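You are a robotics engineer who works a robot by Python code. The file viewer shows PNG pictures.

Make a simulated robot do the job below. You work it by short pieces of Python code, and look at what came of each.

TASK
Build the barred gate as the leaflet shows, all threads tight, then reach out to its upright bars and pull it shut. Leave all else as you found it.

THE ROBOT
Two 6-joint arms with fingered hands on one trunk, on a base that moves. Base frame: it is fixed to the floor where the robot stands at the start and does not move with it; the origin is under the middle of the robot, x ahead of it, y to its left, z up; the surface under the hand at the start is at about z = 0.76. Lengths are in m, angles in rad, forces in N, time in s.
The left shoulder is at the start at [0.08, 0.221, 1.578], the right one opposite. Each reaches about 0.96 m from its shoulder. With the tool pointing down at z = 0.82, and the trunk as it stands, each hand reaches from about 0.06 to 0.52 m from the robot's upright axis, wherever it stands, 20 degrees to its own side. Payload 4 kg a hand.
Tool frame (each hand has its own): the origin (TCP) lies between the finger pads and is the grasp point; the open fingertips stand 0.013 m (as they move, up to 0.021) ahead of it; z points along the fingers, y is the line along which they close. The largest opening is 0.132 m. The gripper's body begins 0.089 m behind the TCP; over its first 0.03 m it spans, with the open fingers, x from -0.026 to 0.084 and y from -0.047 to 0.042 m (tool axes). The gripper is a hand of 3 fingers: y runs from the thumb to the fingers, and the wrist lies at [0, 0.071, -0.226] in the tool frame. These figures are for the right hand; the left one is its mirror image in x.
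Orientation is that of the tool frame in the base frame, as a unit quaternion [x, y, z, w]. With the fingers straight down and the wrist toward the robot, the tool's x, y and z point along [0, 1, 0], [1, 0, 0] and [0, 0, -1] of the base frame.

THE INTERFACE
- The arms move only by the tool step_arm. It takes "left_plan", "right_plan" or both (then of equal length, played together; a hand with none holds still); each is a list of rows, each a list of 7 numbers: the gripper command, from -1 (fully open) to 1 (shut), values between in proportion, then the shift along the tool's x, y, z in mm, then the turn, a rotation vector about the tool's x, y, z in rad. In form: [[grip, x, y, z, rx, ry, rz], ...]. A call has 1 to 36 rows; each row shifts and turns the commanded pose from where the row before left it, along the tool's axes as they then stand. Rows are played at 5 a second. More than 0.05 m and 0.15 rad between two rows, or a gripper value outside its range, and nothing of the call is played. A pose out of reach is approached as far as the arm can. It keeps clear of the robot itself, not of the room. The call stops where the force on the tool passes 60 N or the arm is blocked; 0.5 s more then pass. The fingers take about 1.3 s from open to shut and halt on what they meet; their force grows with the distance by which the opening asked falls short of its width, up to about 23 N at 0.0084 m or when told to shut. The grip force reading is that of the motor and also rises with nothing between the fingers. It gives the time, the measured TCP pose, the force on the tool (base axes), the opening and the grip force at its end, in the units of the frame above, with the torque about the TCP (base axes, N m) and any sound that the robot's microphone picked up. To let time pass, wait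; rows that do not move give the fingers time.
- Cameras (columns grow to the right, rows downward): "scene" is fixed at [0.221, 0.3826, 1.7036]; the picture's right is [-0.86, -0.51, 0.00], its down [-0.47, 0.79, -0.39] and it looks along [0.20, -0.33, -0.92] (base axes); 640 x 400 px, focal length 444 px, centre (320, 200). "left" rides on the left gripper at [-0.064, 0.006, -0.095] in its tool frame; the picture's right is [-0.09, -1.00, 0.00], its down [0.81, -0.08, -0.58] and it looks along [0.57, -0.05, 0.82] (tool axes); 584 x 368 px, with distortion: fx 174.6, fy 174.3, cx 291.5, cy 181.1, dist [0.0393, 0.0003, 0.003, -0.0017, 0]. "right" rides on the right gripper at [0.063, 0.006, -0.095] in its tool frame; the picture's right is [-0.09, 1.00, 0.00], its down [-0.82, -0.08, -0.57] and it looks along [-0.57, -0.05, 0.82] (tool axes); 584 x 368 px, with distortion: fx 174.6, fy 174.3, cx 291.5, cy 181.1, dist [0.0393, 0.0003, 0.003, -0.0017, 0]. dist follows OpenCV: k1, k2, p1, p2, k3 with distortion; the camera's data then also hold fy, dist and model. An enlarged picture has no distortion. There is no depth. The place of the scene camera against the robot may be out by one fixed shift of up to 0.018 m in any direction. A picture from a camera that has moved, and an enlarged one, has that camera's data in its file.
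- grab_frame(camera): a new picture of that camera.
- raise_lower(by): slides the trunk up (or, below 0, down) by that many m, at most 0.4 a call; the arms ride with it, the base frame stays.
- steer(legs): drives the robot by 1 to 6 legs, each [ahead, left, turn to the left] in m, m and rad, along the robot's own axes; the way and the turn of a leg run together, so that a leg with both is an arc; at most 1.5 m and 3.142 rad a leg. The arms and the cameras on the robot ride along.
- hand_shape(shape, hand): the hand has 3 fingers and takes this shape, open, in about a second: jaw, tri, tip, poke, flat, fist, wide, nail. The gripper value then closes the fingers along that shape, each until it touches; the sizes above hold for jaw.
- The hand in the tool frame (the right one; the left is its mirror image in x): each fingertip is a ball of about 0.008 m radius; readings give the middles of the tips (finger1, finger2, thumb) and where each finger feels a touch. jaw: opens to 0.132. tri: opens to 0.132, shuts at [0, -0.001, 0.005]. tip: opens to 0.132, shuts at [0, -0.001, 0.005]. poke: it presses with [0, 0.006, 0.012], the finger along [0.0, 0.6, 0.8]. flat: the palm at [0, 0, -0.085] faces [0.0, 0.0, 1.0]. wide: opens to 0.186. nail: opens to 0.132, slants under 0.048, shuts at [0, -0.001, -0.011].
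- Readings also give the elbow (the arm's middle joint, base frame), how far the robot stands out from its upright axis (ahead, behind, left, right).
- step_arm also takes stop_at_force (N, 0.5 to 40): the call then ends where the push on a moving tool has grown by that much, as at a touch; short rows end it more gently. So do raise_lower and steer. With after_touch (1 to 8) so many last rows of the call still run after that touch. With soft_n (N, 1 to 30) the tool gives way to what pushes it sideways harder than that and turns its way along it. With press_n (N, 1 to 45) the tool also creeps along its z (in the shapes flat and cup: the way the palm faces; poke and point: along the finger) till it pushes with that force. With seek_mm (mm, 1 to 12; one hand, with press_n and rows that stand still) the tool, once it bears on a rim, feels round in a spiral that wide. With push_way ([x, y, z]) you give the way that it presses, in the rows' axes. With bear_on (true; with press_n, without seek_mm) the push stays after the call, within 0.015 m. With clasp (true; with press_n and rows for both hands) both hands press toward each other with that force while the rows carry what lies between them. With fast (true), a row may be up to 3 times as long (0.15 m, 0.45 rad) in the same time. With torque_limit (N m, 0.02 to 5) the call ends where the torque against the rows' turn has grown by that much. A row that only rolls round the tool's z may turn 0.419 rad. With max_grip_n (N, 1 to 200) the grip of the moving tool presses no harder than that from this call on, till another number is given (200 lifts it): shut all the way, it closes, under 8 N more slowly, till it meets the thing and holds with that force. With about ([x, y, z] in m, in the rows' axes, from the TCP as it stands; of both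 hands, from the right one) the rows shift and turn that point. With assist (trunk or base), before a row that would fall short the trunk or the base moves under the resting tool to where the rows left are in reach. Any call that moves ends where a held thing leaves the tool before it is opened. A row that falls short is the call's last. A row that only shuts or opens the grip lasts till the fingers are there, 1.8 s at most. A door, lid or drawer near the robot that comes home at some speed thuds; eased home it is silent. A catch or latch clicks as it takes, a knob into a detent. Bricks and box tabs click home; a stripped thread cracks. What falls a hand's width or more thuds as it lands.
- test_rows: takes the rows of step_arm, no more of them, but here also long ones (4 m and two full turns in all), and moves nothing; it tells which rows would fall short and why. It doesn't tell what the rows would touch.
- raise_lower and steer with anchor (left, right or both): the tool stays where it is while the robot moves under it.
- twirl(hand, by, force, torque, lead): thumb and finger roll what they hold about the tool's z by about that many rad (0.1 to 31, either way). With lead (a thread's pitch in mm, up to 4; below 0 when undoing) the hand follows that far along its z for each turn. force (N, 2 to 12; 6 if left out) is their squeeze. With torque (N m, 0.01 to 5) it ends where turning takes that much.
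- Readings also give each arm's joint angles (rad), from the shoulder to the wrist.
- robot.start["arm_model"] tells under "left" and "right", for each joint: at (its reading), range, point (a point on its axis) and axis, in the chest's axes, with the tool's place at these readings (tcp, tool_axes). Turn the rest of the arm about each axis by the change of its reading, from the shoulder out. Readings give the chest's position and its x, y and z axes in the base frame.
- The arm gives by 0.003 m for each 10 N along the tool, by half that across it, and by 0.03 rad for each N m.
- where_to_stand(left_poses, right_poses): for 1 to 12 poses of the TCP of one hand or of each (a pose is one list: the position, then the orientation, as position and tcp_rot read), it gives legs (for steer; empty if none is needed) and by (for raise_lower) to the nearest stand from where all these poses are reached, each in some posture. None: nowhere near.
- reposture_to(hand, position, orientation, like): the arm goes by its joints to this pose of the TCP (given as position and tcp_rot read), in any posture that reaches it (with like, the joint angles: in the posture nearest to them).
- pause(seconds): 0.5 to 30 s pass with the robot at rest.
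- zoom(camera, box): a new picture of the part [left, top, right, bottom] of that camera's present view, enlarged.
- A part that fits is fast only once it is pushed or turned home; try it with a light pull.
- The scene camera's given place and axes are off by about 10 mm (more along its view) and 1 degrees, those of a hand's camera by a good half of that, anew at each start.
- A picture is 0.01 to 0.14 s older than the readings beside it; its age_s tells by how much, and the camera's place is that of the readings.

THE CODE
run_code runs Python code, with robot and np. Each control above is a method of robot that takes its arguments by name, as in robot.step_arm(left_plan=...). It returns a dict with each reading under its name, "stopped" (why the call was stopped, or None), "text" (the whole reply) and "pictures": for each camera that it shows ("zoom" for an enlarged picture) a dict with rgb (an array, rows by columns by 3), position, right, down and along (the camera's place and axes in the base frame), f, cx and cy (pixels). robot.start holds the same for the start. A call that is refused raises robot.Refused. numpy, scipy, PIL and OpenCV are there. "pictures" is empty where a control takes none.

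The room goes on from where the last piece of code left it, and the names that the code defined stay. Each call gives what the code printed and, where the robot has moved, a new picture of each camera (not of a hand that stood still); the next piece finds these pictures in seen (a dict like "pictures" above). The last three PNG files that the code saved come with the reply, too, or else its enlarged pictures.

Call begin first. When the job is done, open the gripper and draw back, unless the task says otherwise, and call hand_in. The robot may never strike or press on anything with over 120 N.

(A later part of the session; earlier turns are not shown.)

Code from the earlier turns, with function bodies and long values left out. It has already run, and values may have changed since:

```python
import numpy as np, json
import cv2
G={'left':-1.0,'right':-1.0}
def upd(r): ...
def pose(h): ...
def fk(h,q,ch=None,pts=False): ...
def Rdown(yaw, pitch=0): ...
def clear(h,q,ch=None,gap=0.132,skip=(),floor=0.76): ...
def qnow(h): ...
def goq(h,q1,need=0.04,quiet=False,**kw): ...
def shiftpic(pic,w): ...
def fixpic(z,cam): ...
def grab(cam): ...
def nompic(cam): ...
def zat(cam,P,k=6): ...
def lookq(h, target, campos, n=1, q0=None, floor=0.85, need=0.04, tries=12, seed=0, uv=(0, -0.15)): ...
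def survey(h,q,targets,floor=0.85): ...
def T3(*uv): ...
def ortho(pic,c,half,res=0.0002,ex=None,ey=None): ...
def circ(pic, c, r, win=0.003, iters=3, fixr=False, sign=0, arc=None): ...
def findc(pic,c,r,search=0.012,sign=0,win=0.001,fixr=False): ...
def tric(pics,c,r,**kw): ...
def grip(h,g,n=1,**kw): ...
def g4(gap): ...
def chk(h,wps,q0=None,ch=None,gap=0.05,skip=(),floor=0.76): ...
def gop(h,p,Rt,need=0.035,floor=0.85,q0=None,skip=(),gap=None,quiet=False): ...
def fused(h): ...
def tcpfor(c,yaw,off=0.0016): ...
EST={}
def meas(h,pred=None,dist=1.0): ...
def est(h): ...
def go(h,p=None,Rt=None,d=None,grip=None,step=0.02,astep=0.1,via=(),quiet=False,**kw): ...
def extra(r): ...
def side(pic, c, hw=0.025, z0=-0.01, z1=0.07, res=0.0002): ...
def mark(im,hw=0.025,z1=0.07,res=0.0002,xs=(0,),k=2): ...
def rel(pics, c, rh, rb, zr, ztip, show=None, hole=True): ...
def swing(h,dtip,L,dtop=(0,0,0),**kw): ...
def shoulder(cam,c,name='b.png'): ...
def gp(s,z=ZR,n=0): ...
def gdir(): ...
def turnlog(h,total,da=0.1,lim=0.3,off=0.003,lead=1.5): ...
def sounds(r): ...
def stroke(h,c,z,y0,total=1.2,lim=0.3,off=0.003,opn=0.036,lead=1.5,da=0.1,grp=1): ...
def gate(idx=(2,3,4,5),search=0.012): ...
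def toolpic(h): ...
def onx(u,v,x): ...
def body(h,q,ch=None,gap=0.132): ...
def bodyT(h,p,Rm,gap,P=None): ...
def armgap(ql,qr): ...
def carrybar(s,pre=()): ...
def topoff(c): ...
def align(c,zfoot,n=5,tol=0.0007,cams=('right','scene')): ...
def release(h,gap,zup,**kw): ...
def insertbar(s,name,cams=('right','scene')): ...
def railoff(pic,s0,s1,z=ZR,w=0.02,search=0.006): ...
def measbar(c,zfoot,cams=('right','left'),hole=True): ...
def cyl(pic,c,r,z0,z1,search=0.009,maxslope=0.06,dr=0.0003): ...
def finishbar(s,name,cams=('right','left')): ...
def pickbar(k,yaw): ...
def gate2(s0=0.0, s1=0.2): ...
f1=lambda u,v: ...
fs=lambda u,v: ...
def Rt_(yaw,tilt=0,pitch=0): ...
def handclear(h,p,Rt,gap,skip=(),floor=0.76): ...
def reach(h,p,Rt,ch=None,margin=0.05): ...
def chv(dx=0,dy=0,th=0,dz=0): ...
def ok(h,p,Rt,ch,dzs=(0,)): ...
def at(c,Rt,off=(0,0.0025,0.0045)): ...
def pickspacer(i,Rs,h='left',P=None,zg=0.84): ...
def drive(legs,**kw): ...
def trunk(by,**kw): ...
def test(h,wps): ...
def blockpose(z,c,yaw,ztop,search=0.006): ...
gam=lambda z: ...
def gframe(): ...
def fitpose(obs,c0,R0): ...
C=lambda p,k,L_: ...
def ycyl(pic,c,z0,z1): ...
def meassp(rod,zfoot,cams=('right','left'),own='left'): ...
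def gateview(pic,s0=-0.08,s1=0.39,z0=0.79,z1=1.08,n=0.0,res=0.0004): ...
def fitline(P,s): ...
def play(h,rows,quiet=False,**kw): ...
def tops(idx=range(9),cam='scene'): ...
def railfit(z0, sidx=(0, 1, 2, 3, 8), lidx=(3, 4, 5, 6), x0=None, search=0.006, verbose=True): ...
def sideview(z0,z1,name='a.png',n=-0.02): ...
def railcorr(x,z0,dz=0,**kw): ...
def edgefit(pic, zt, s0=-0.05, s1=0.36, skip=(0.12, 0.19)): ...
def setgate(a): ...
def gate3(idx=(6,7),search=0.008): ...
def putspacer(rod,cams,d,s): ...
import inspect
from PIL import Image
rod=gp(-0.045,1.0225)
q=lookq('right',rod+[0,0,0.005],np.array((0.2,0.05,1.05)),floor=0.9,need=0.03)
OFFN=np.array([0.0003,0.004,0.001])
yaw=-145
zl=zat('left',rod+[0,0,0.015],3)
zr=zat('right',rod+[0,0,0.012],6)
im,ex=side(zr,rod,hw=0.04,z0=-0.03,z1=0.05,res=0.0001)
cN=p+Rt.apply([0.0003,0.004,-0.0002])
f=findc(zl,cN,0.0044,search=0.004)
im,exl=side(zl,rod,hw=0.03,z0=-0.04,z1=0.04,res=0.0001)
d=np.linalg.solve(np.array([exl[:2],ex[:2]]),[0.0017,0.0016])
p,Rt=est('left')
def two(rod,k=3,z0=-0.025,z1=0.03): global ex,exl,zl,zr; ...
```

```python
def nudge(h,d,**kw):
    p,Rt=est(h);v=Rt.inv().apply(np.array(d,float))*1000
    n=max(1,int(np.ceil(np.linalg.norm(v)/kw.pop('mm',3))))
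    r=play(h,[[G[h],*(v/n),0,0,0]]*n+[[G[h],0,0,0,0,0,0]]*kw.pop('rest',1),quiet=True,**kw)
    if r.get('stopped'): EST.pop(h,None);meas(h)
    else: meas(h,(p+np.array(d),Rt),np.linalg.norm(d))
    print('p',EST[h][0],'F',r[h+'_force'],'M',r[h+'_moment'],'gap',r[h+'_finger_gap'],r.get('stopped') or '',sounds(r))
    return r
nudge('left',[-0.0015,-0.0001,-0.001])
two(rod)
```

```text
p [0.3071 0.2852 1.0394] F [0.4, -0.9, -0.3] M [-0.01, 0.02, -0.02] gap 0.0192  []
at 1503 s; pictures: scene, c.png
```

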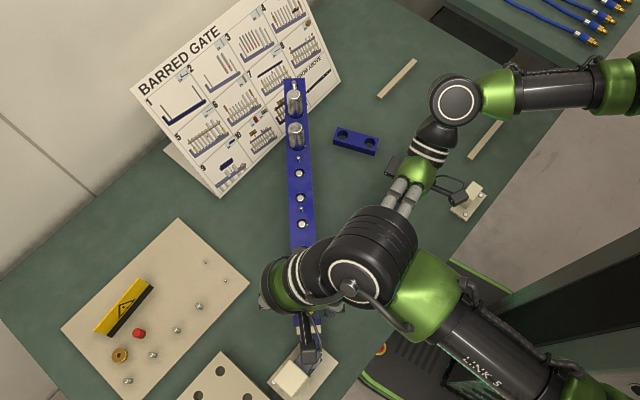

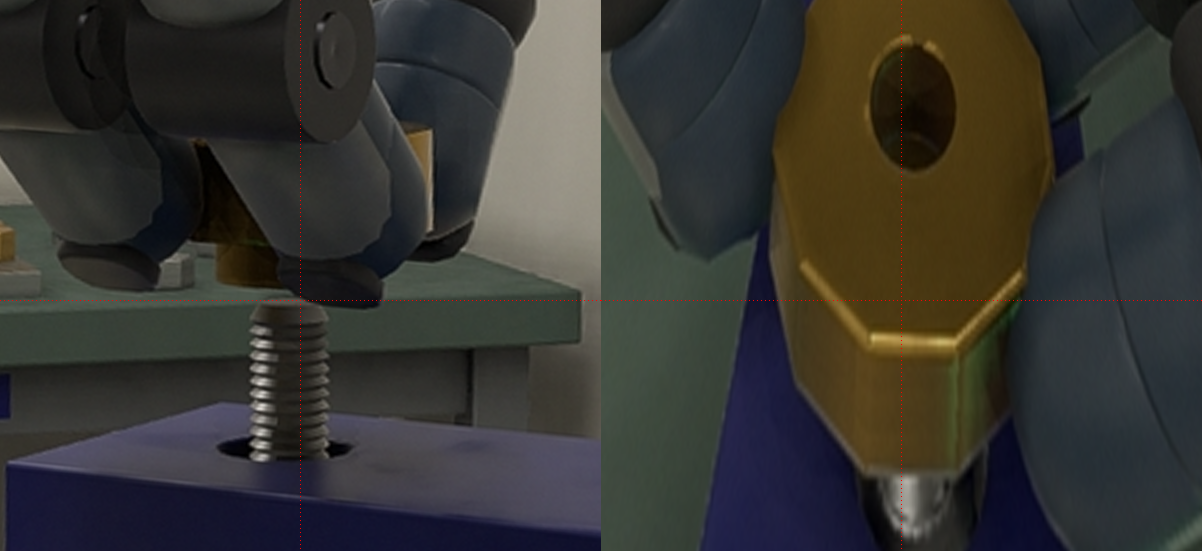

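```python
nudge('left',[-0.0006,0,0])
nudge('left',[0,0,-0.010],mm=0.7,stop_at_force=2.5)
two(rod)
```

```text
p [0.3068 0.2852 1.0396] F [-0.3, 0.8, -1.0] M [0.02, 0.01, 0.03] gap 0.0192  []
p [0.3069 0.2853 1.0291] F [0.9, 1.6, -1.5] M [0.03, 0.02, 0.02] gap 0.0188  []
at 1507 s; pictures: scene, left, c.png
```

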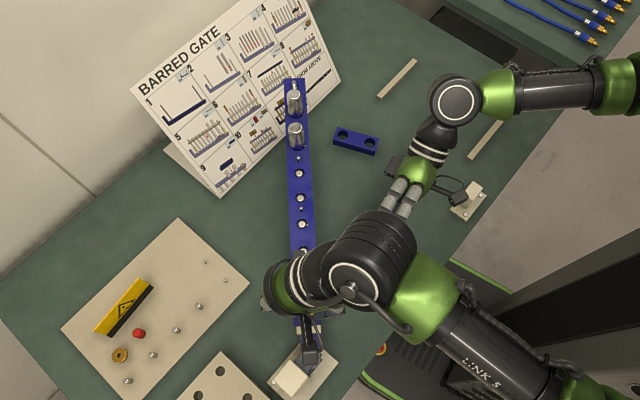

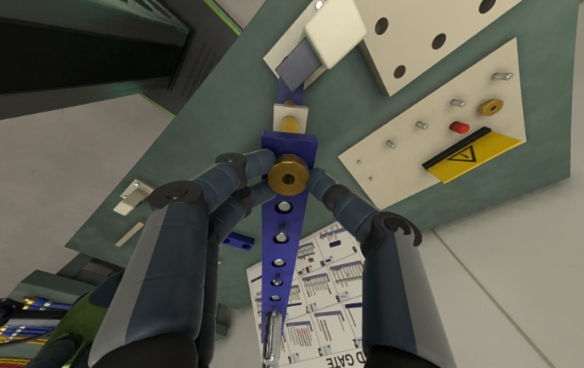

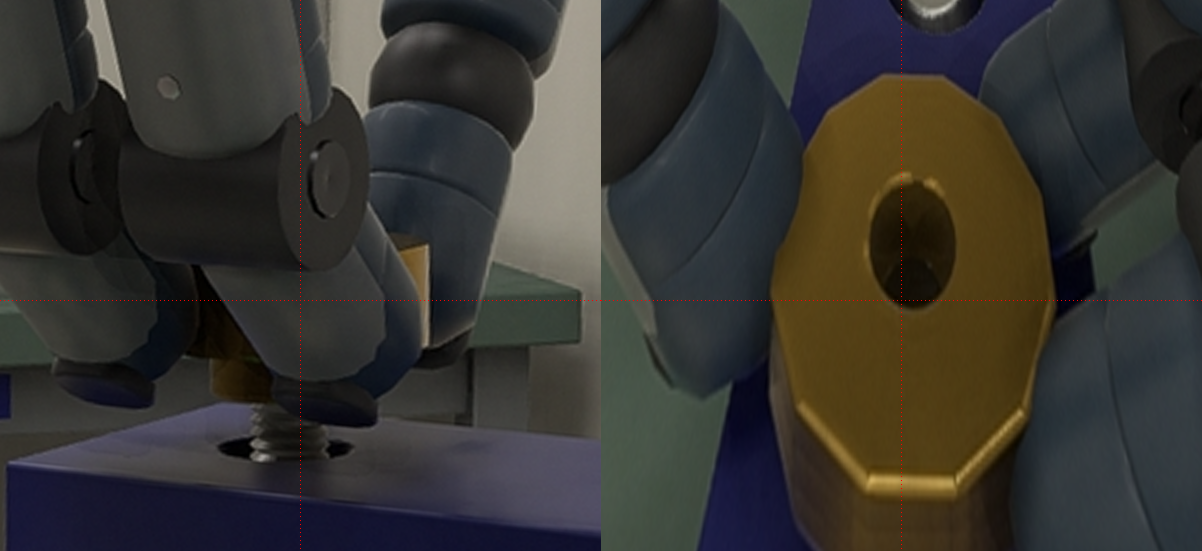

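```python
r=robot.pause(seconds=1);print(r['text'][:700])
nudge('left',[0,0,-0.003],mm=0.5,stop_at_force=3)
two(rod)
```

```text
t: 1507.8
left_position: [0.3073, 0.2858, 1.0272]
left_tcp_rot: [0.888, -0.461, 0.0, -0.003]
left_force: [0.0, 0.3, -0.3]
left_mean force: [0.7, 0.7, -0.26]
left_moment: [0.01, 0.02, -0.01]
left_finger_gap: 0.0188
left_grasp_force: 9.0
left_shape: tip
left_fingertips: [[-0.0121, 0.0188, 0.0052], [0.0115, 0.0161, 0.0052], [0.0003, -0.0182, 0.0042]]
left_touch: [[-0.0103, 0.0136, 0.005], [0.0078, 0.011, 0.0043], [-0.0023, -0.0128, 0.0044]]
left_joint angles: [-0.105, -0.578, 0.0, 2.299, -0.475, -1.192, -2.374]
left_elbow: [-0.0957, 0.2755, 1.2413]
right_position: [0.2596, 0.1484, 1.0387]
right_tcp_rot: [-0.01, 0.723, 0.691, -0.02]
right_force: [-0.9, 0.8, -0.3]
right_mean force: [0.17, 0.14, 0
p [0.3074 0.285  1.0278] F [0.3, 0.6, 0.4] M [0.03, 0.01, -0.01] gap 0.0196 stopped in row 6 (left hand): the force on the tool changed by as much as was asked; the commanded pose now lies on the row's line, as far along as the tool got []
at 1510 s; pictures: scene, c.png
```

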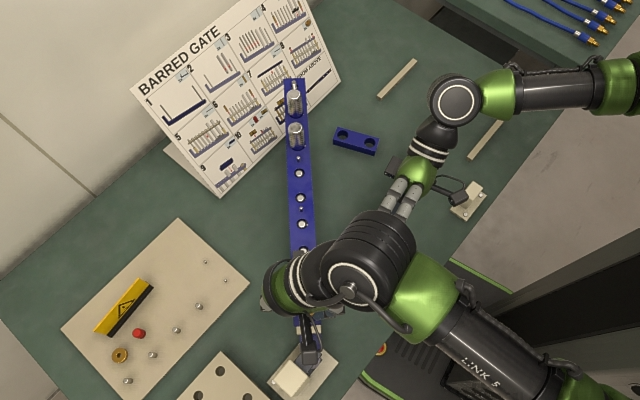

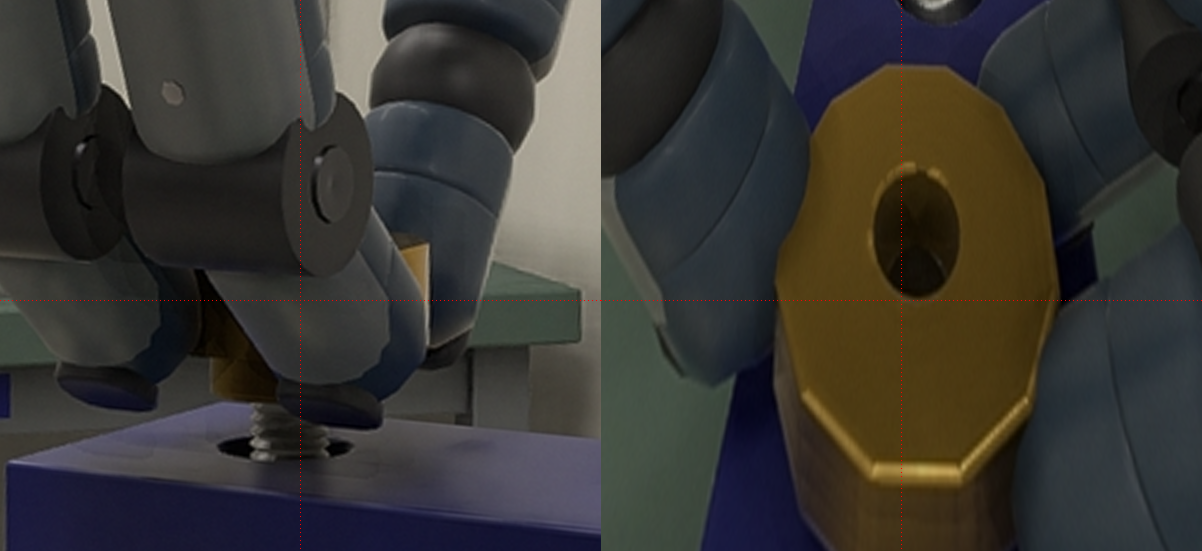

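```python
grip('left',g4(0.036),max_grip_n=200)
nudge('left',[0,0,0.002])
r=upd(robot.twirl(hand='left',by=12.5,force=5,lead=1.25,torque=0.15));EST.clear()
print(r['text'][:1200]);print([l for l in r['text'].split('\n') if 'roll' in l or 'stroke' in l or 'heard' in l or 'stop' in l])
two(rod)
```

```text
p [0.307  0.2854 1.0296] F [0.6, 0.4, 0.0] M [0.01, -0.01, -0.02] gap 0.0358  []
t: 1576.9
left_position: [0.304, 0.2866, 1.0269]
left_tcp_rot: [0.888, -0.46, -0.006, 0.004]
left_force: [-0.2, -0.8, -1.0]
left_mean force: [-0.51, -0.44, -0.28]
left_moment: [-0.05, -0.01, -0.02]
left_finger_gap: 0.0293
left_grasp_force: 0.0
left_shape: tip
left_fingertips: [[-0.0119, 0.0229, 0.0064], [0.0126, 0.0226, 0.0056], [-0.0001, -0.024, 0.004]]
left_joint angles: [-0.091, -0.574, 0.0, 2.295, -0.459, -1.203, -2.389]
left_elbow: [-0.0915, 0.2791, 1.2434]
right_position: [0.2595, 0.1483, 1.0388]
right_tcp_rot: [-0.01, 0.723, 0.691, -0.02]
right_force: [-0.4, 0.4, 0.4]
right_mean force: [-0.13, 0.01, -0.09]
right_moment: [-0.04, 0.0, -0.01]
right_finger_gap: 0.1315
right_grasp_force: 0.0
right_shape: tip
right_fingertips: [[0.0127, 0.0743, 0.0044], [-0.0123, 0.0737, 0.0052], [-0.0004, -0.0749, 0.0041]]
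right_joint angles: [-0.511, -0.403, 0.0, 1.803, 0.824, -1.121, -1.36]
right_elbow: [-0.0171, -0.2398, 1.2144]
trunk travel left (down, up): [-0.828, 0.012]
robot x, y, heading: [-0.0013, 0.0337, 0.011]
stands out: [0.367, 0.29, 0.321, 0.346]
chest position: [-0.0011, 0.0394, 1.5747]
chest axes: [[1.0, 0.0044, -0.0003], [-0.0044, 1.0, -0.0002], [0.0003, 0.0002, 1.0]]
fingers ro
['fingers rolled: 4.887', 'strokes: 9']
at 1577 s; pictures: scene, left, c.png
```

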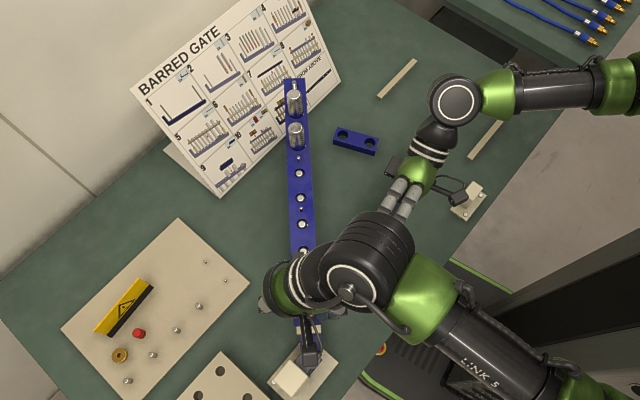

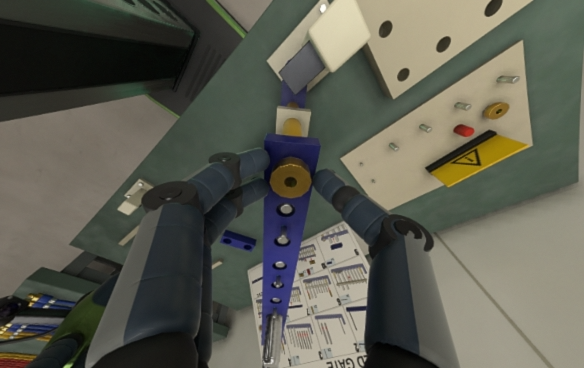

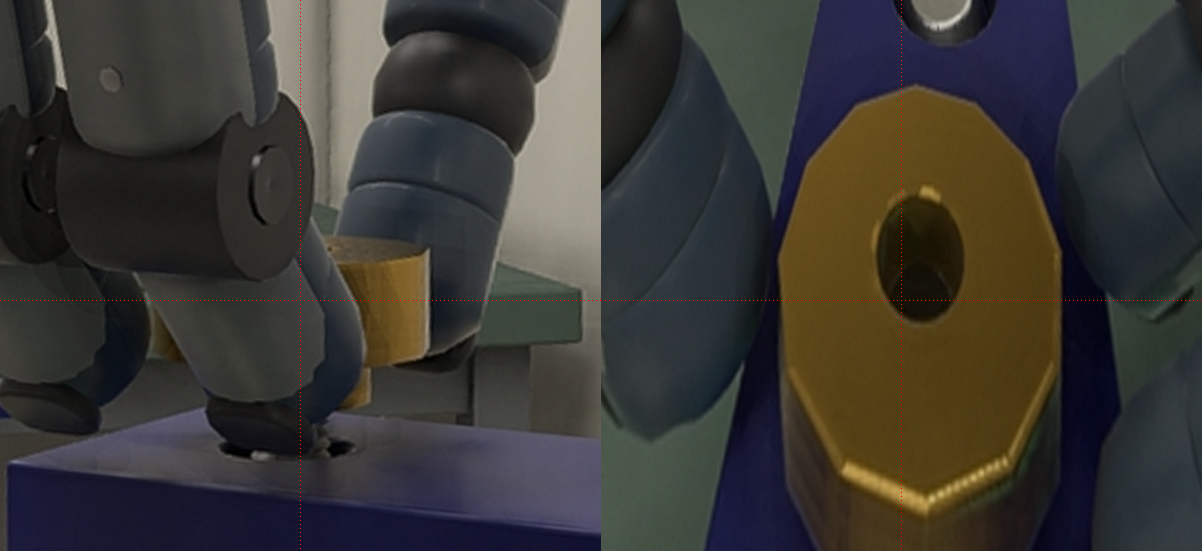

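```python
print(r['text'][1150:])
G['left']=g4(0.0293)
p,Rt=est('left');print(p)
f=findc(zl,np.array([rod[0],rod[1],1.0275]),0.0044,search=0.004);print(f,Rt.inv().apply(f[0]-p))
```

```text
, 1.0, -0.0002], [0.0003, 0.0002, 1.0]]
fingers rolled: 4.887
strokes: 9
[0.3037 0.2859 1.0271]
(array([0.303 , 0.285 , 1.0275]), np.float64(0.004312841460391068), 5.7070092939333144e-05, 1.0) [ 0.0004  0.0011 -0.0004]
at 1577 s; pictures: none, as the robot has not moved
```

```python
cn=np.array([0.3033,0.2848])
for yw in (-85,-110,-135,-160):
    q,e=reach('left',tcpfor((cn[0],cn[1],1.027),yw,0.003),Rdown(yw));print(yw,round(e,4),round(armgap(q,qnow('right')),3))
zt=1.0295
for i in range(3):
    r=stroke('left',cn,zt,-85,total=1.3,lim=0.25,off=0.003,opn=0.036,lead=1.25);zt-=0.00026
    print(r['left_fingertips'])
    if r.get('stopped'):break
two(rod)
```

```text
-85 0.0 0.056
-110 0.0 0.054
-135 0.0 0.061
-160 0.0 0.081
turned 74.5 F [-0.8, 1.8, -0.2] M [-0.01, 0.03, 0.0] gap 0.0195  []
[[-0.0121, 0.0168, 0.0037], [0.0114, 0.0151, 0.005], [0.0006, -0.0165, 0.0025]]
turned 74.5 F [-3.1, 1.9, 0.1] M [0.02, 0.08, 0.01] gap 0.0206  []
[[-0.0121, 0.0165, 0.0047], [0.0121, 0.0156, 0.0052], [0.0006, -0.0161, 0.0031]]
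turned 74.1 F [-4.1, 3.2, -0.7] M [-0.02, 0.09, 0.04] gap 0.0206  []
[[-0.0116, 0.0158, 0.0042], [0.0118, 0.0181, 0.0054], [-0.0003, -0.0171, 0.0027]]
at 1606 s; pictures: scene, left, c.png
```

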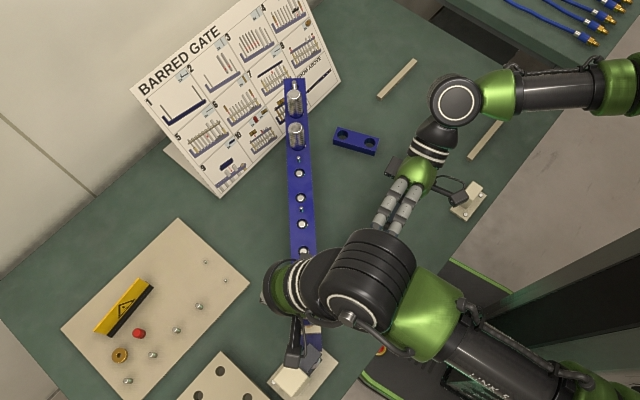

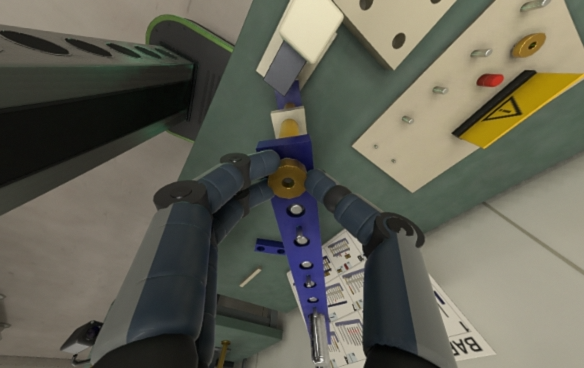

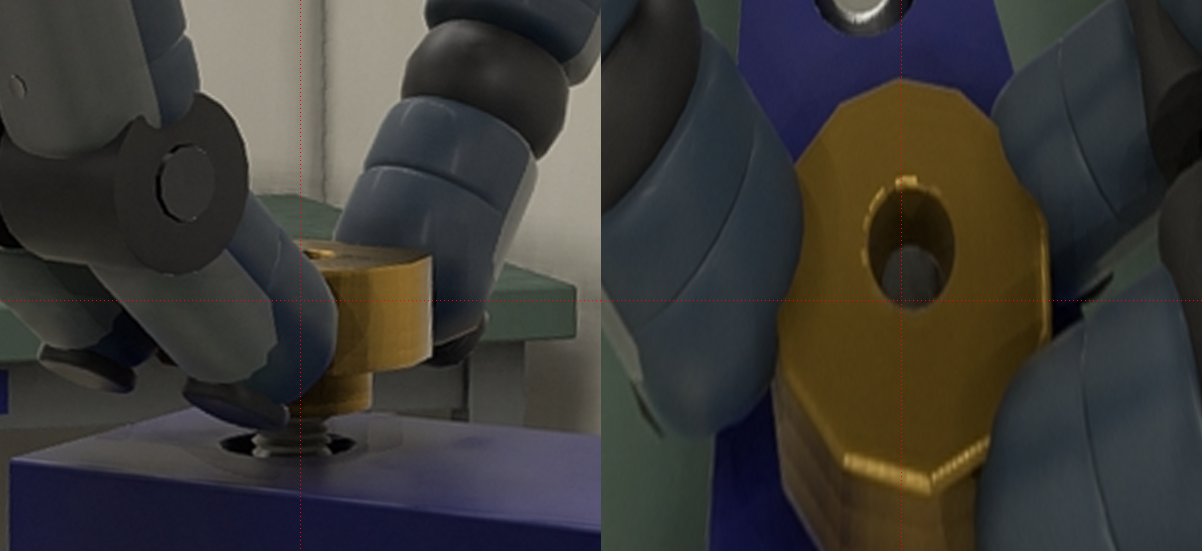

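```python
cn=cn+[-0.0005,0.0004]
for i in range(8):
    r=stroke('left',cn,zt,-85,total=1.3,lim=0.25,off=0.003,opn=0.036,lead=1.25);zt-=0.00026
    if r.get('stopped'):break
two(rod);print(zt)
```

```text
turned 74.2 F [0.5, 3.2, 0.1] M [-0.01, 0.03, 0.02] gap 0.0188  []
turned 74.5 F [-0.7, 5.6, -1.1] M [0.02, 0.04, -0.01] gap 0.0197  []
turned 74.4 F [3.1, -2.1, -0.5] M [-0.06, 0.07, 0.02] gap 0.0199  []
turned 74.4 F [-1.3, 0.6, -0.7] M [-0.04, 0.0, 0.05] gap 0.017  []
turned 74.8 F [-2.8, 1.8, -0.6] M [-0.03, 0.07, 0.04] gap 0.0199  []
turned 74.5 F [0.1, 2.4, 0.6] M [0.02, 0.03, 0.03] gap 0.0191  []
turned 74.6 F [0.1, 3.8, -0.3] M [0.03, 0.03, 0.01] gap 0.0189  []
turned 74.7 F [-2.1, 5.9, -0.2] M [0.0, 0.05, -0.02] gap 0.0189  []
1.0266400000000009
at 1690 s; pictures: scene, c.png
```

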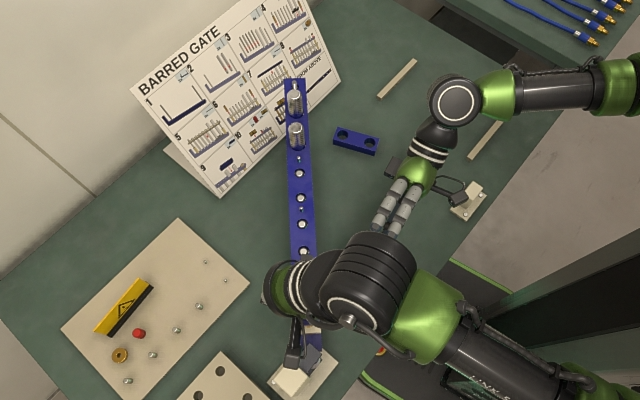

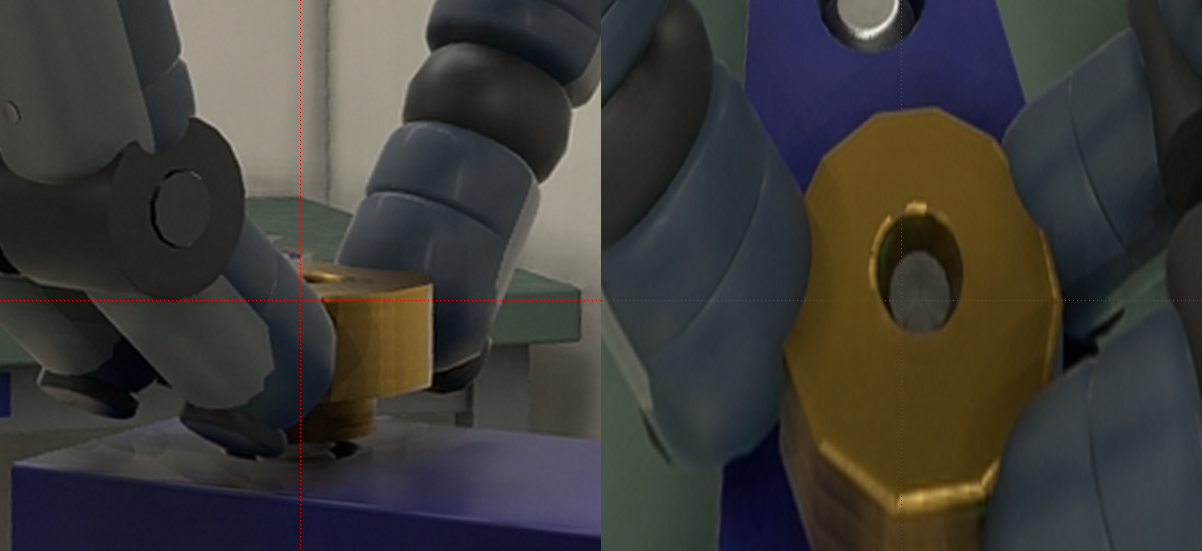

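```python
cn=cn+[0,0.0005]
for i in range(9):
    r=stroke('left',cn,max(zt,1.0256),-85,total=1.3,lim=0.25,off=0.003,opn=0.036,lead=1.25);zt-=0.00026
    if r.get('stopped') or abs(r['left_moment'][2])>0.15:break
two(rod);print(zt)
```

```text
turned 74.7 F [0.0, 2.7, -0.9] M [0.02, 0.01, 0.01] gap 0.0199  []
turned 74.6 F [0.9, 2.5, 1.2] M [-0.02, 0.03, 0.0] gap 0.0197  []
turned 74.5 F [-0.8, -2.4, 0.1] M [-0.03, 0.08, 0.06] gap 0.0214  []
turned 74.5 F [-1.9, 1.4, -2.8] M [-0.03, 0.05, 0.06] gap 0.0187  []
turned 74.1 F [0.4, 3.1, -0.3] M [-0.04, 0.07, 0.1] gap 0.0211  []
turned 25.5 F [1.0, 0.3, -0.4] M [-0.01, 0.02, 0.16] gap 0.0186 stopped in row 6 (left hand): the torque grew by the amount asked; the commanded pose is now the measured one []
1.0250800000000013
at 1751 s; pictures: scene, left, c.png
```

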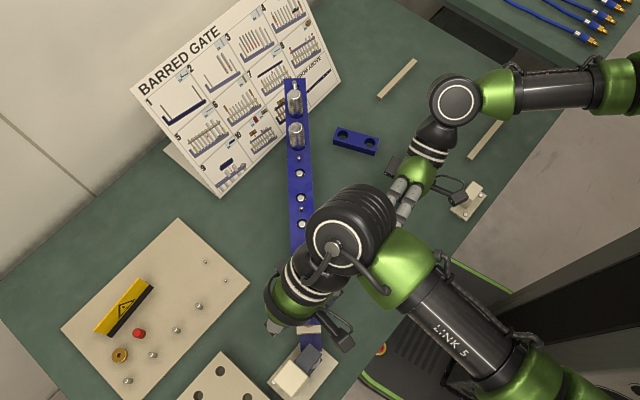

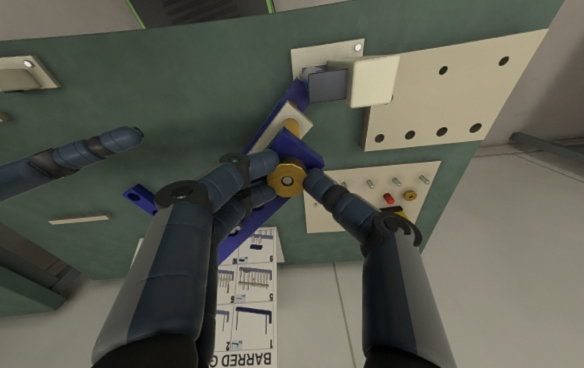

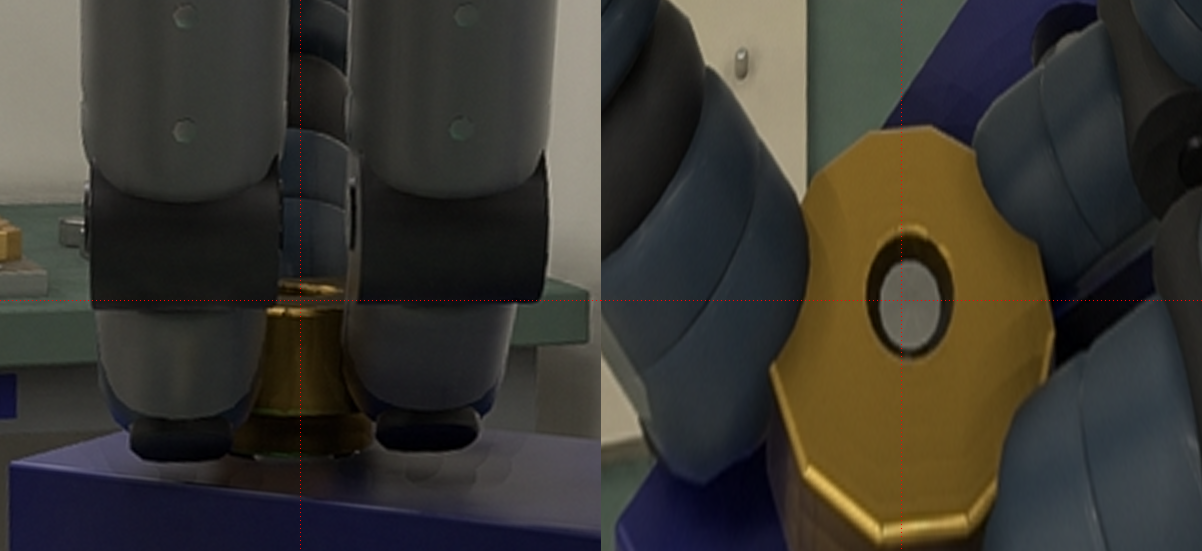

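```python
def nutang(c,ztop):
    z=zat('left',np.array([c[0],c[1],ztop]),5)
    f=findc(z,np.array([c[0],c[1],ztop]),0.0043,search=0.003)
    im=ortho(z,f[0],0.018,0.0001).astype(np.float32)
    m=((im[...,0]-im[...,2])>35).astype(np.float32)
    g=cv2.GaussianBlur(im.sum(2),(0,0),1.5);gx=cv2.Sobel(g,cv2.CV_32F,1,0);gy=cv2.Sobel(g,cv2.CV_32F,0,1)
    n=im.shape[0]//2;yy,xx=np.mgrid[-n:n+1,-n:n+1];rr=np.hypot(xx,yy)*1e-4
    a=np.arctan2(gy,gx);rad=np.abs(np.cos(a-np.arctan2(yy,xx)))>0.95
    w=np.hypot(gx,gy)*((rr>0.0128)&(rr<0.0145))*rad
    s=(w*np.exp(12j*a)).sum()
    return round(float(np.degrees(np.angle(s))/12%30),1),round(float(abs(s)/w.sum()),2),f[0]
def yawof(h): return np.degrees(np.arctan2(*pose(h)[1].apply([0,1,0])[1::-1]))
print(nutang(cn,1.0225),yawof('left'))
for i in range(8):
    r=play('left',[[1,0,0,0,0,0,0.08],[1,0,0,0,0,0,0],[1,0,0,0,0,0,0]],quiet=True,about=[0,0.003,0],torque_limit=0.5)
    print(round(yawof('left'),1),'M',r['left_moment'],'F',r['left_force'],'gap',r['left_finger_gap'],nutang(cn,1.0225)[:2],r.get('stopped') or '',sounds(r))
    if r.get('stopped') or abs(r['left_moment'][2])>0.5:break
gate3()
```

```text
(12.1, 0.77, array([0.305 , 0.285 , 1.0225])) -110.5072763363591
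-114.1 M [-0.02, 0.0, 0.3] F [2.1, -0.4, -0.3] gap 0.0179 (13.7, 0.78)  []
-119.1 M [-0.06, 0.01, 0.3] F [2.2, -1.3, 0.2] gap 0.0179 (16.9, 0.75)  []
-124.1 M [-0.03, -0.01, 0.03] F [1.9, -1.0, 0.0] gap 0.0182 (26.8, 0.77)  []
-128.4 M [0.0, 0.04, 0.02] F [1.8, 0.5, 0.2] gap 0.0183 (1.2, 0.76)  []
-133.1 M [0.02, 0.01, 0.04] F [2.2, 0.4, 0.5] gap 0.0183 (5.8, 0.75)  []
-137.6 M [-0.04, 0.03, 0.03] F [0.1, -0.5, 0.7] gap 0.0183 (10.2, 0.73)  []
-142.4 M [0.01, 0.06, 0.03] F [-1.0, -1.2, -1.0] gap 0.0183 (15.0, 0.72)  []
-146.7 M [0.0, 0.04, 0.01] F [-1.1, -1.2, -1.0] gap 0.0183 (19.4, 0.72)  []
gate -54.7 [-0.16 -0.18]
at 1757 s; pictures: scene, left, 1778_zoom.png, 1779_zoom.png, 1780_zoom.png
```

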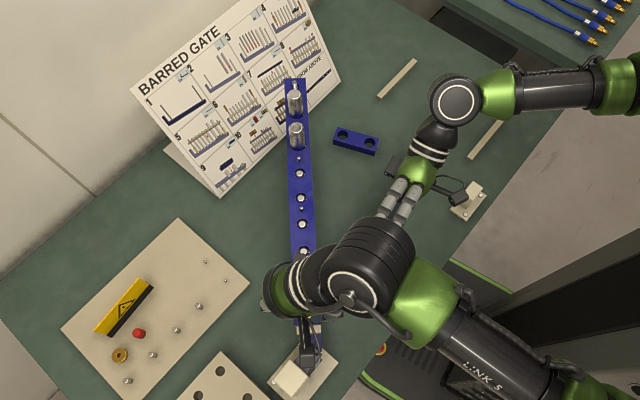

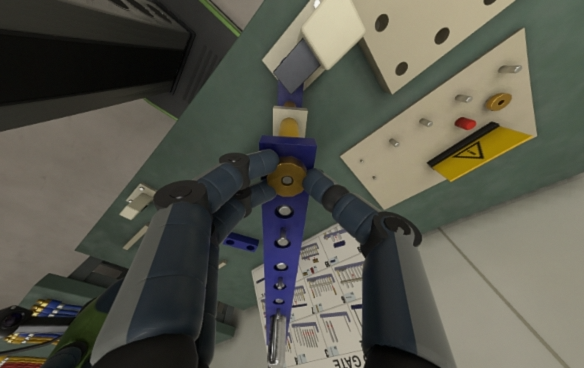

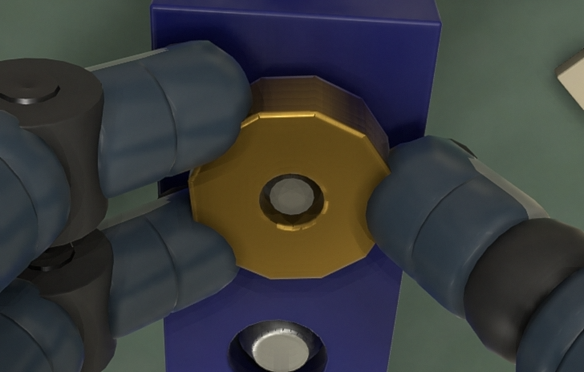

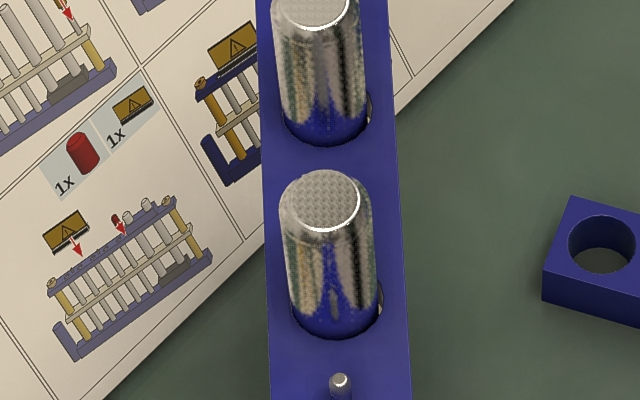

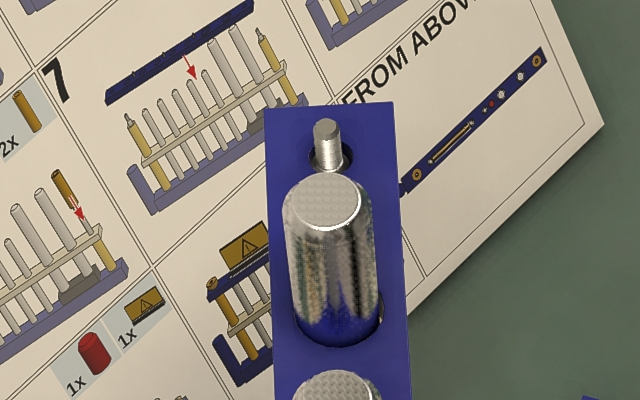

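```python
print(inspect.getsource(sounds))
print(r['text'][-400:])
grip('left',g4(0.04))
go('left',tcpfor((cn[0],cn[1],1.06),-150,0.003),Rdown(-150),quiet=True)
zr=zat('right',rod+[0,0,-0.01],6)
a,ex=side(zr,rod,hw=0.03,z0=-0.04,z1=0.01,res=0.00005)
Image.fromarray(gam(a) if True else a).save('c.png')
Image.fromarray(np.rot90(zr['rgb'],1)).resize((736,1168)).save('b.png')
print(zr['position'])
```

```text
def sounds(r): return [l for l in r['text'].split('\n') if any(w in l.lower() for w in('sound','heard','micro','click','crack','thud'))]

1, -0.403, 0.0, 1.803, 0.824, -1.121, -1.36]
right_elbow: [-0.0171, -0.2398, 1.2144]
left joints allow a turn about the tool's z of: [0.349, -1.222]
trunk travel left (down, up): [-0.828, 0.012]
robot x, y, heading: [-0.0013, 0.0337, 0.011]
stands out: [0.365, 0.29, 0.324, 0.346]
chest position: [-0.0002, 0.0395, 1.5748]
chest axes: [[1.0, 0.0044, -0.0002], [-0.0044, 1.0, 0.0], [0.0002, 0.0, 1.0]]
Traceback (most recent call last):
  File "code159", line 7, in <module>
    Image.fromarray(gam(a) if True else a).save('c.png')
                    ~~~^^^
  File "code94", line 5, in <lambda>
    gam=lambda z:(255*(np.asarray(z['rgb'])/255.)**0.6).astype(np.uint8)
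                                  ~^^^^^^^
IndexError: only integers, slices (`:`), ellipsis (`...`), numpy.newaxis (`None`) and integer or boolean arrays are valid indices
at 1760 s; pictures: scene, left, 1786_zoom.png
```

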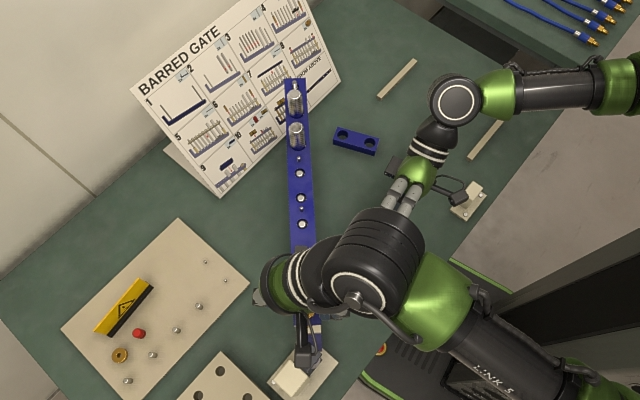

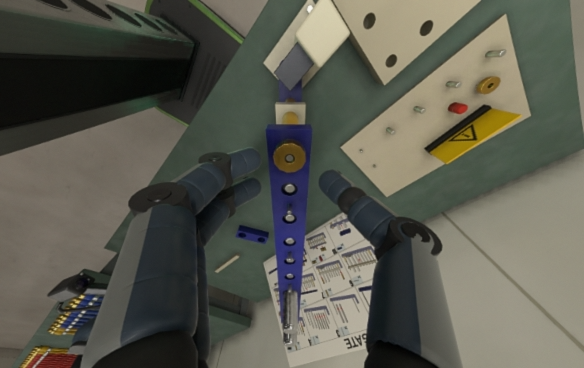

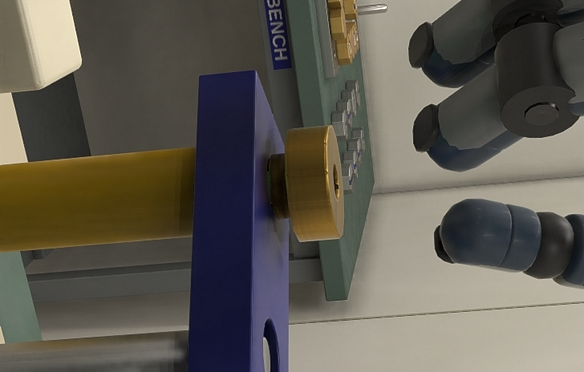

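```python
gm=lambda a:(255*(np.asarray(a)/255.)**0.6).astype(np.uint8)
Image.fromarray(gm(a)).save('c.png');print(zr['position'])
S0=a.copy()
```

```text
[0.1973 0.0505 1.0561]
at 1760 s; pictures: c.png
```

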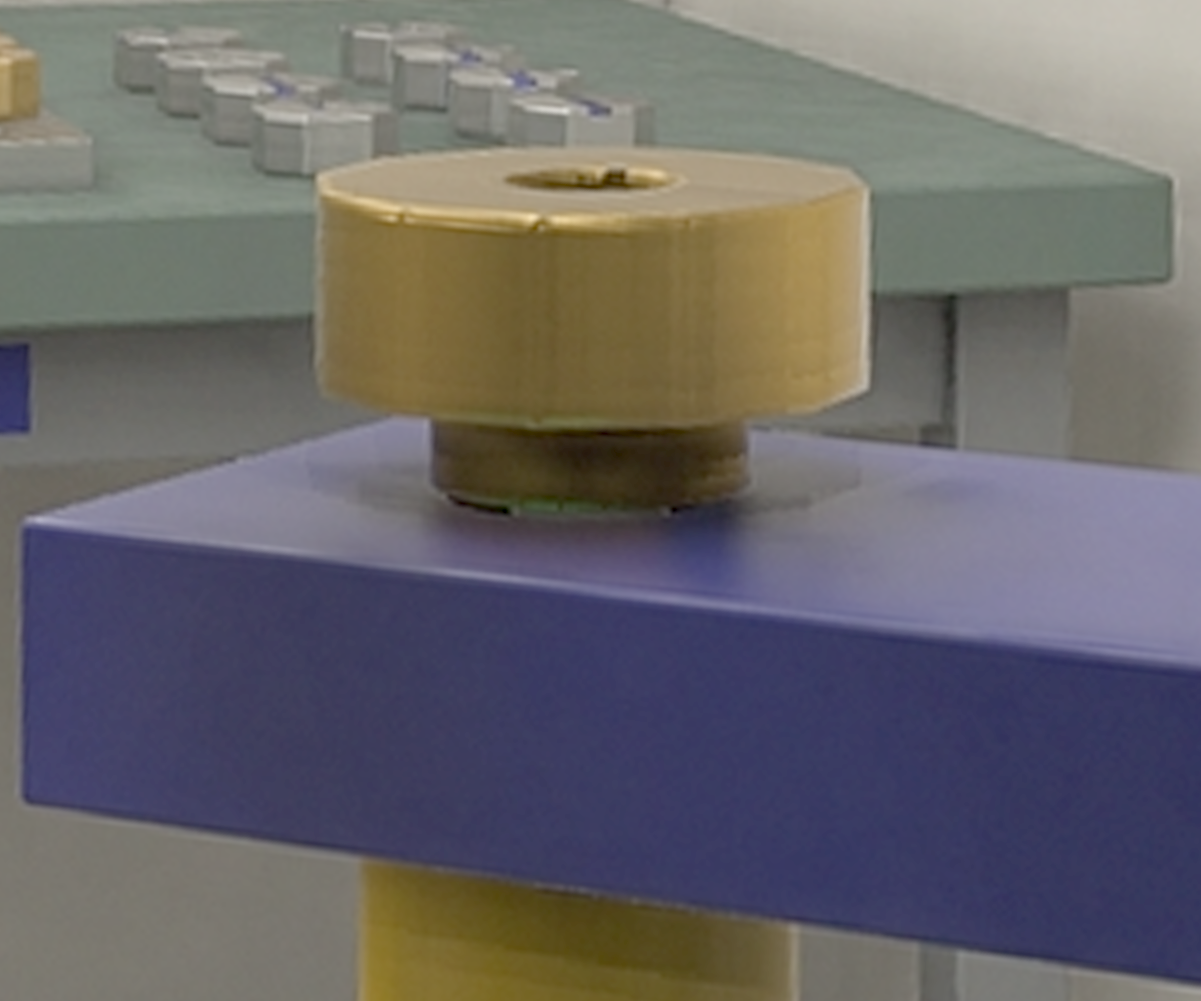

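```python
def strokelog(c,z,y0,total=1.3,da=0.1,lim=0.45,ztop=1.0225,opn=0.036,off=0.003,ang=True):
    h='left';grip(h,g4(opn))
    cur=yawof(h);cur=y0+((cur-y0+180)%360-180)
    p=est(h)[0]
    via=[(tcpfor((c[0],c[1],max(z,p[2])),y,off),Rdown(y)) for y in np.linspace(cur,y0,5)[1:]]
    go(h,tcpfor((c[0],c[1],z),y0,off),Rdown(y0),via=via,astep=0.14,step=0.01,quiet=True)
    go(h,tcpfor((c[0],c[1],z),y0,off),Rdown(y0),quiet=True)
    grip(h,1,2);out=[]
    for i in range(int(round(total/da))):
        r=play(h,[[1,0,0,0,0,0,da]],quiet=True,about=[0,off,0],torque_limit=lim)
        out.append((round(yawof(h)),r['left_moment'][2])+((nutang(c,ztop)[0],) if ang else ()))
        if sounds(r):print(sounds(r))
        if r.get('stopped') or abs(r['left_moment'][2])>lim:break
    print(' '.join(str(tuple(float(x) for x in o)) for o in out));print('F',r['left_force'],'gap',r['left_finger_gap'],r.get('stopped') or '')
    return r
cn=np.array([0.3033,0.2855])
r=strokelog(cn,1.0256,-85,ang=False)
r=strokelog(cn,1.0256,-85,ang=False)
zr=zat('right',rod+[0,0,-0.01],6)
a,ex=side(zr,rod,hw=0.03,z0=-0.04,z1=0.01,res=0.00005);Image.fromarray(gm(a)).save('c.png')
```

```text
(-91.0, 0.03) (-96.0, 0.03) (-102.0, 0.16) (-107.0, 0.24) (-113.0, 0.34) (-118.0, 0.41) (-124.0, 0.15) (-130.0, 0.23) (-136.0, 0.31) (-141.0, 0.39) (-147.0, 0.4) (-153.0, 0.51)
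F [8.1, -12.0, -1.2] gap 0.0178 
(-91.0, 0.07) (-96.0, 0.14) (-102.0, 0.18) (-107.0, 0.29) (-113.0, 0.39) (-118.0, 0.43) (-125.0, 0.13) (-130.0, 0.27) (-136.0, 0.32) (-142.0, 0.44) (-147.0, 0.45) (-153.0, 0.44) (-159.0, 0.31)
F [10.9, -14.2, 0.5] gap 0.017
at 1797 s; pictures: scene, left, c.png
```

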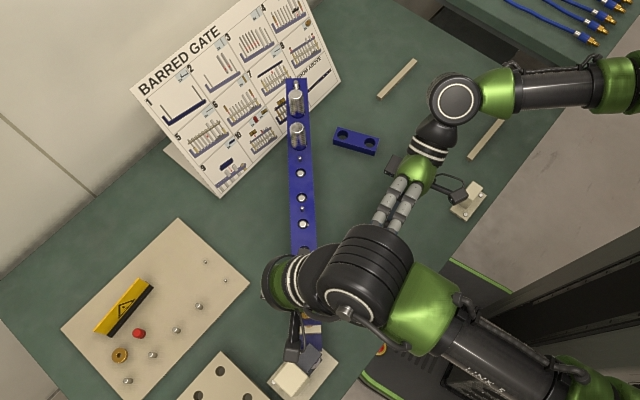

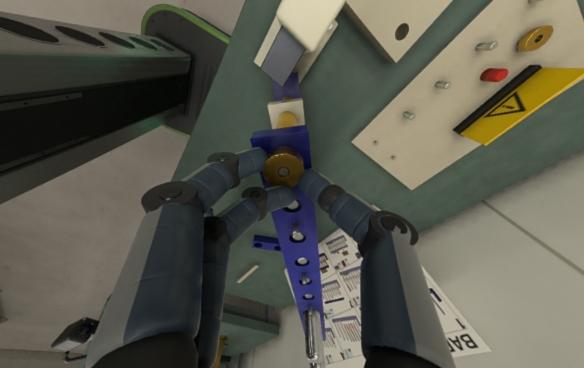

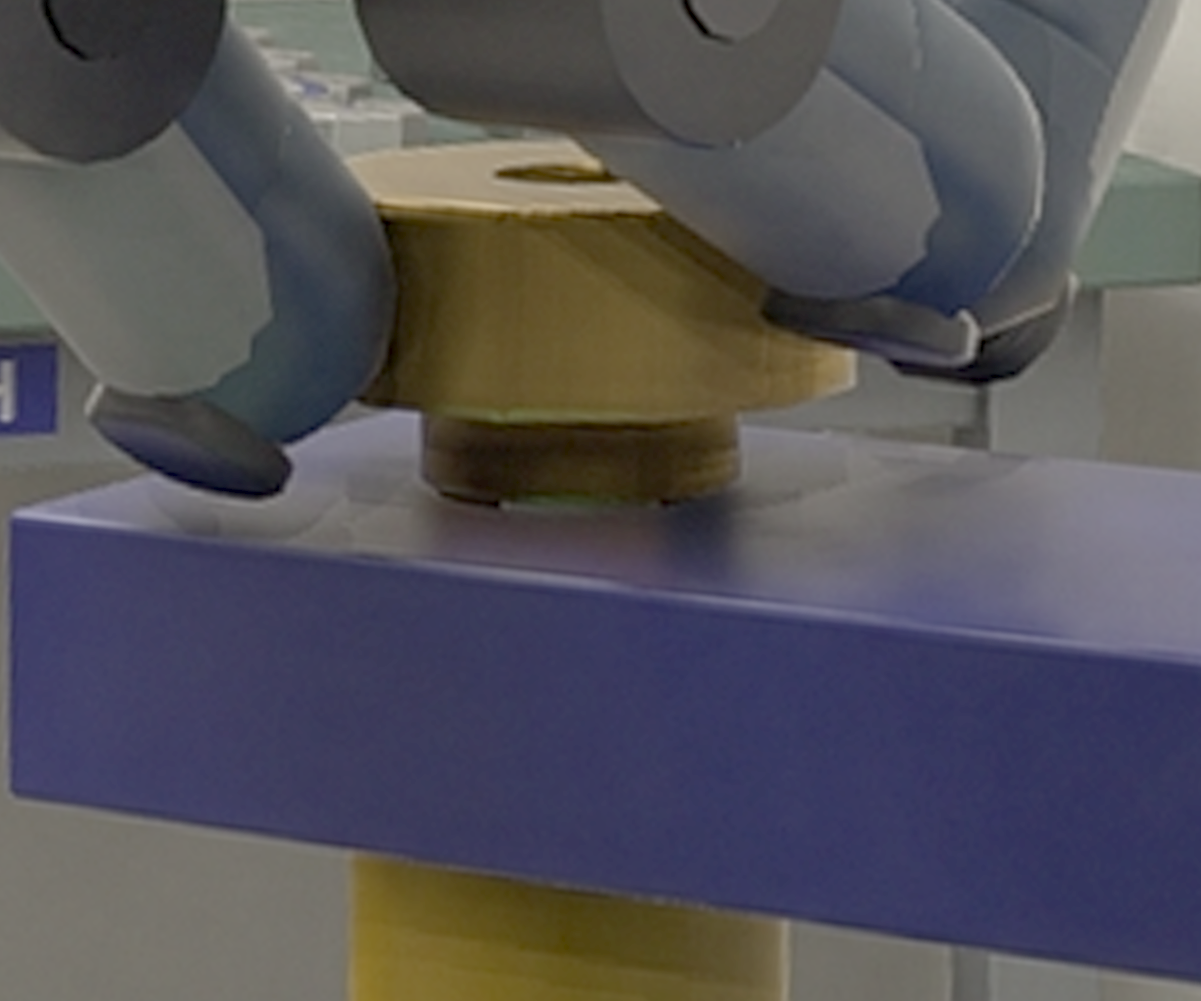

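```python
grip('left',g4(0.042),2)
go('left',tcpfor((cn[0],cn[1],1.045),-155,0.003),Rdown(-155),quiet=True)
print(nutang(cn,1.023))
go('left',tcpfor((cn[0]+0.06,cn[1]+0.06,1.10),-150,0.003),Rdown(-150),via=[(tcpfor((cn[0],cn[1],1.08),-155,0.003),None)],quiet=True)
for cp in [(0.225,0.12,1.0095),(0.215,0.10,1.0095)]:
    q=lookq('right',rod+[0,0,-0.014],np.array(cp),floor=0.88,need=0.025)
    print(cp,None if q is None else (np.round(q,2),np.round(fk('right',q)[0],3),clear('right',q),round(armgap(qnow('left'),q),3)))
QOBS1=qnow('right')
```

```text
(23.7, 0.69, array([0.3046, 0.2841, 1.023 ]))
(0.225, 0.12, 1.0095) (array([-0.7 , -0.24,  0.  ,  1.57,  0.82, -0.83, -1.35]), array([0.287, 0.217, 1.009]), (0.0292, 'B6'), np.float64(0.061))
(0.215, 0.1, 1.0095) (array([-0.67, -0.29,  0.  ,  1.61,  0.84, -0.85, -1.39]), array([0.277, 0.197, 1.009]), (0.045, 'mid0'), np.float64(0.082))
at 1802 s; pictures: scene, left, 1832_zoom.png
```

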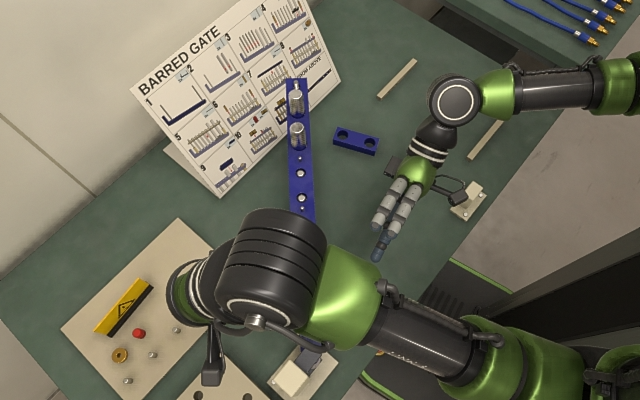

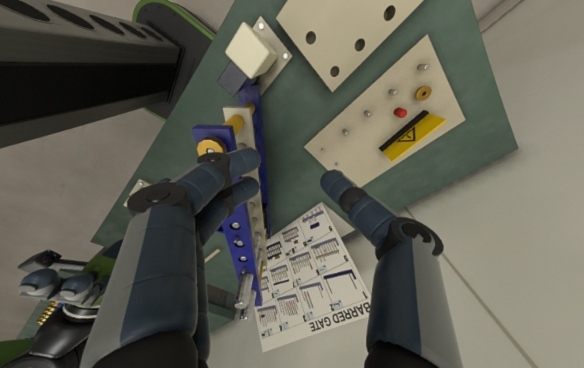

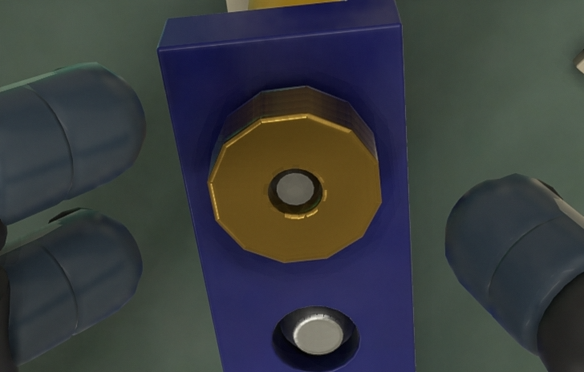

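```python
goq('right',q,floor=0.88,need=0.03)
zr=zat('right',rod+[0,0,-0.014],6);print(zr['position'])
a,ex=side(zr,rod,hw=0.025,z0=-0.035,z1=0.006,res=0.00004);Image.fromarray(gm(a)).save('c.png')
zr2=zat('right',gp(0.02,0.92),1.6)
Image.fromarray(gm(gateview(zr2,-0.1,0.15,0.79,1.04,res=0.00025))).save('b.png')
```

```text
right t 1803.4 p [0.2771 0.1981 1.007 ] q [-0.045  0.709  0.703  0.033] F [-0.7, -0.3, -0.3] M [-0.03, -0.03, 0.01] gap 0.1315 gf 0.1  
[0.2118 0.1014 1.0129]
at 1803 s; pictures: scene, right, c.png, b.png
```

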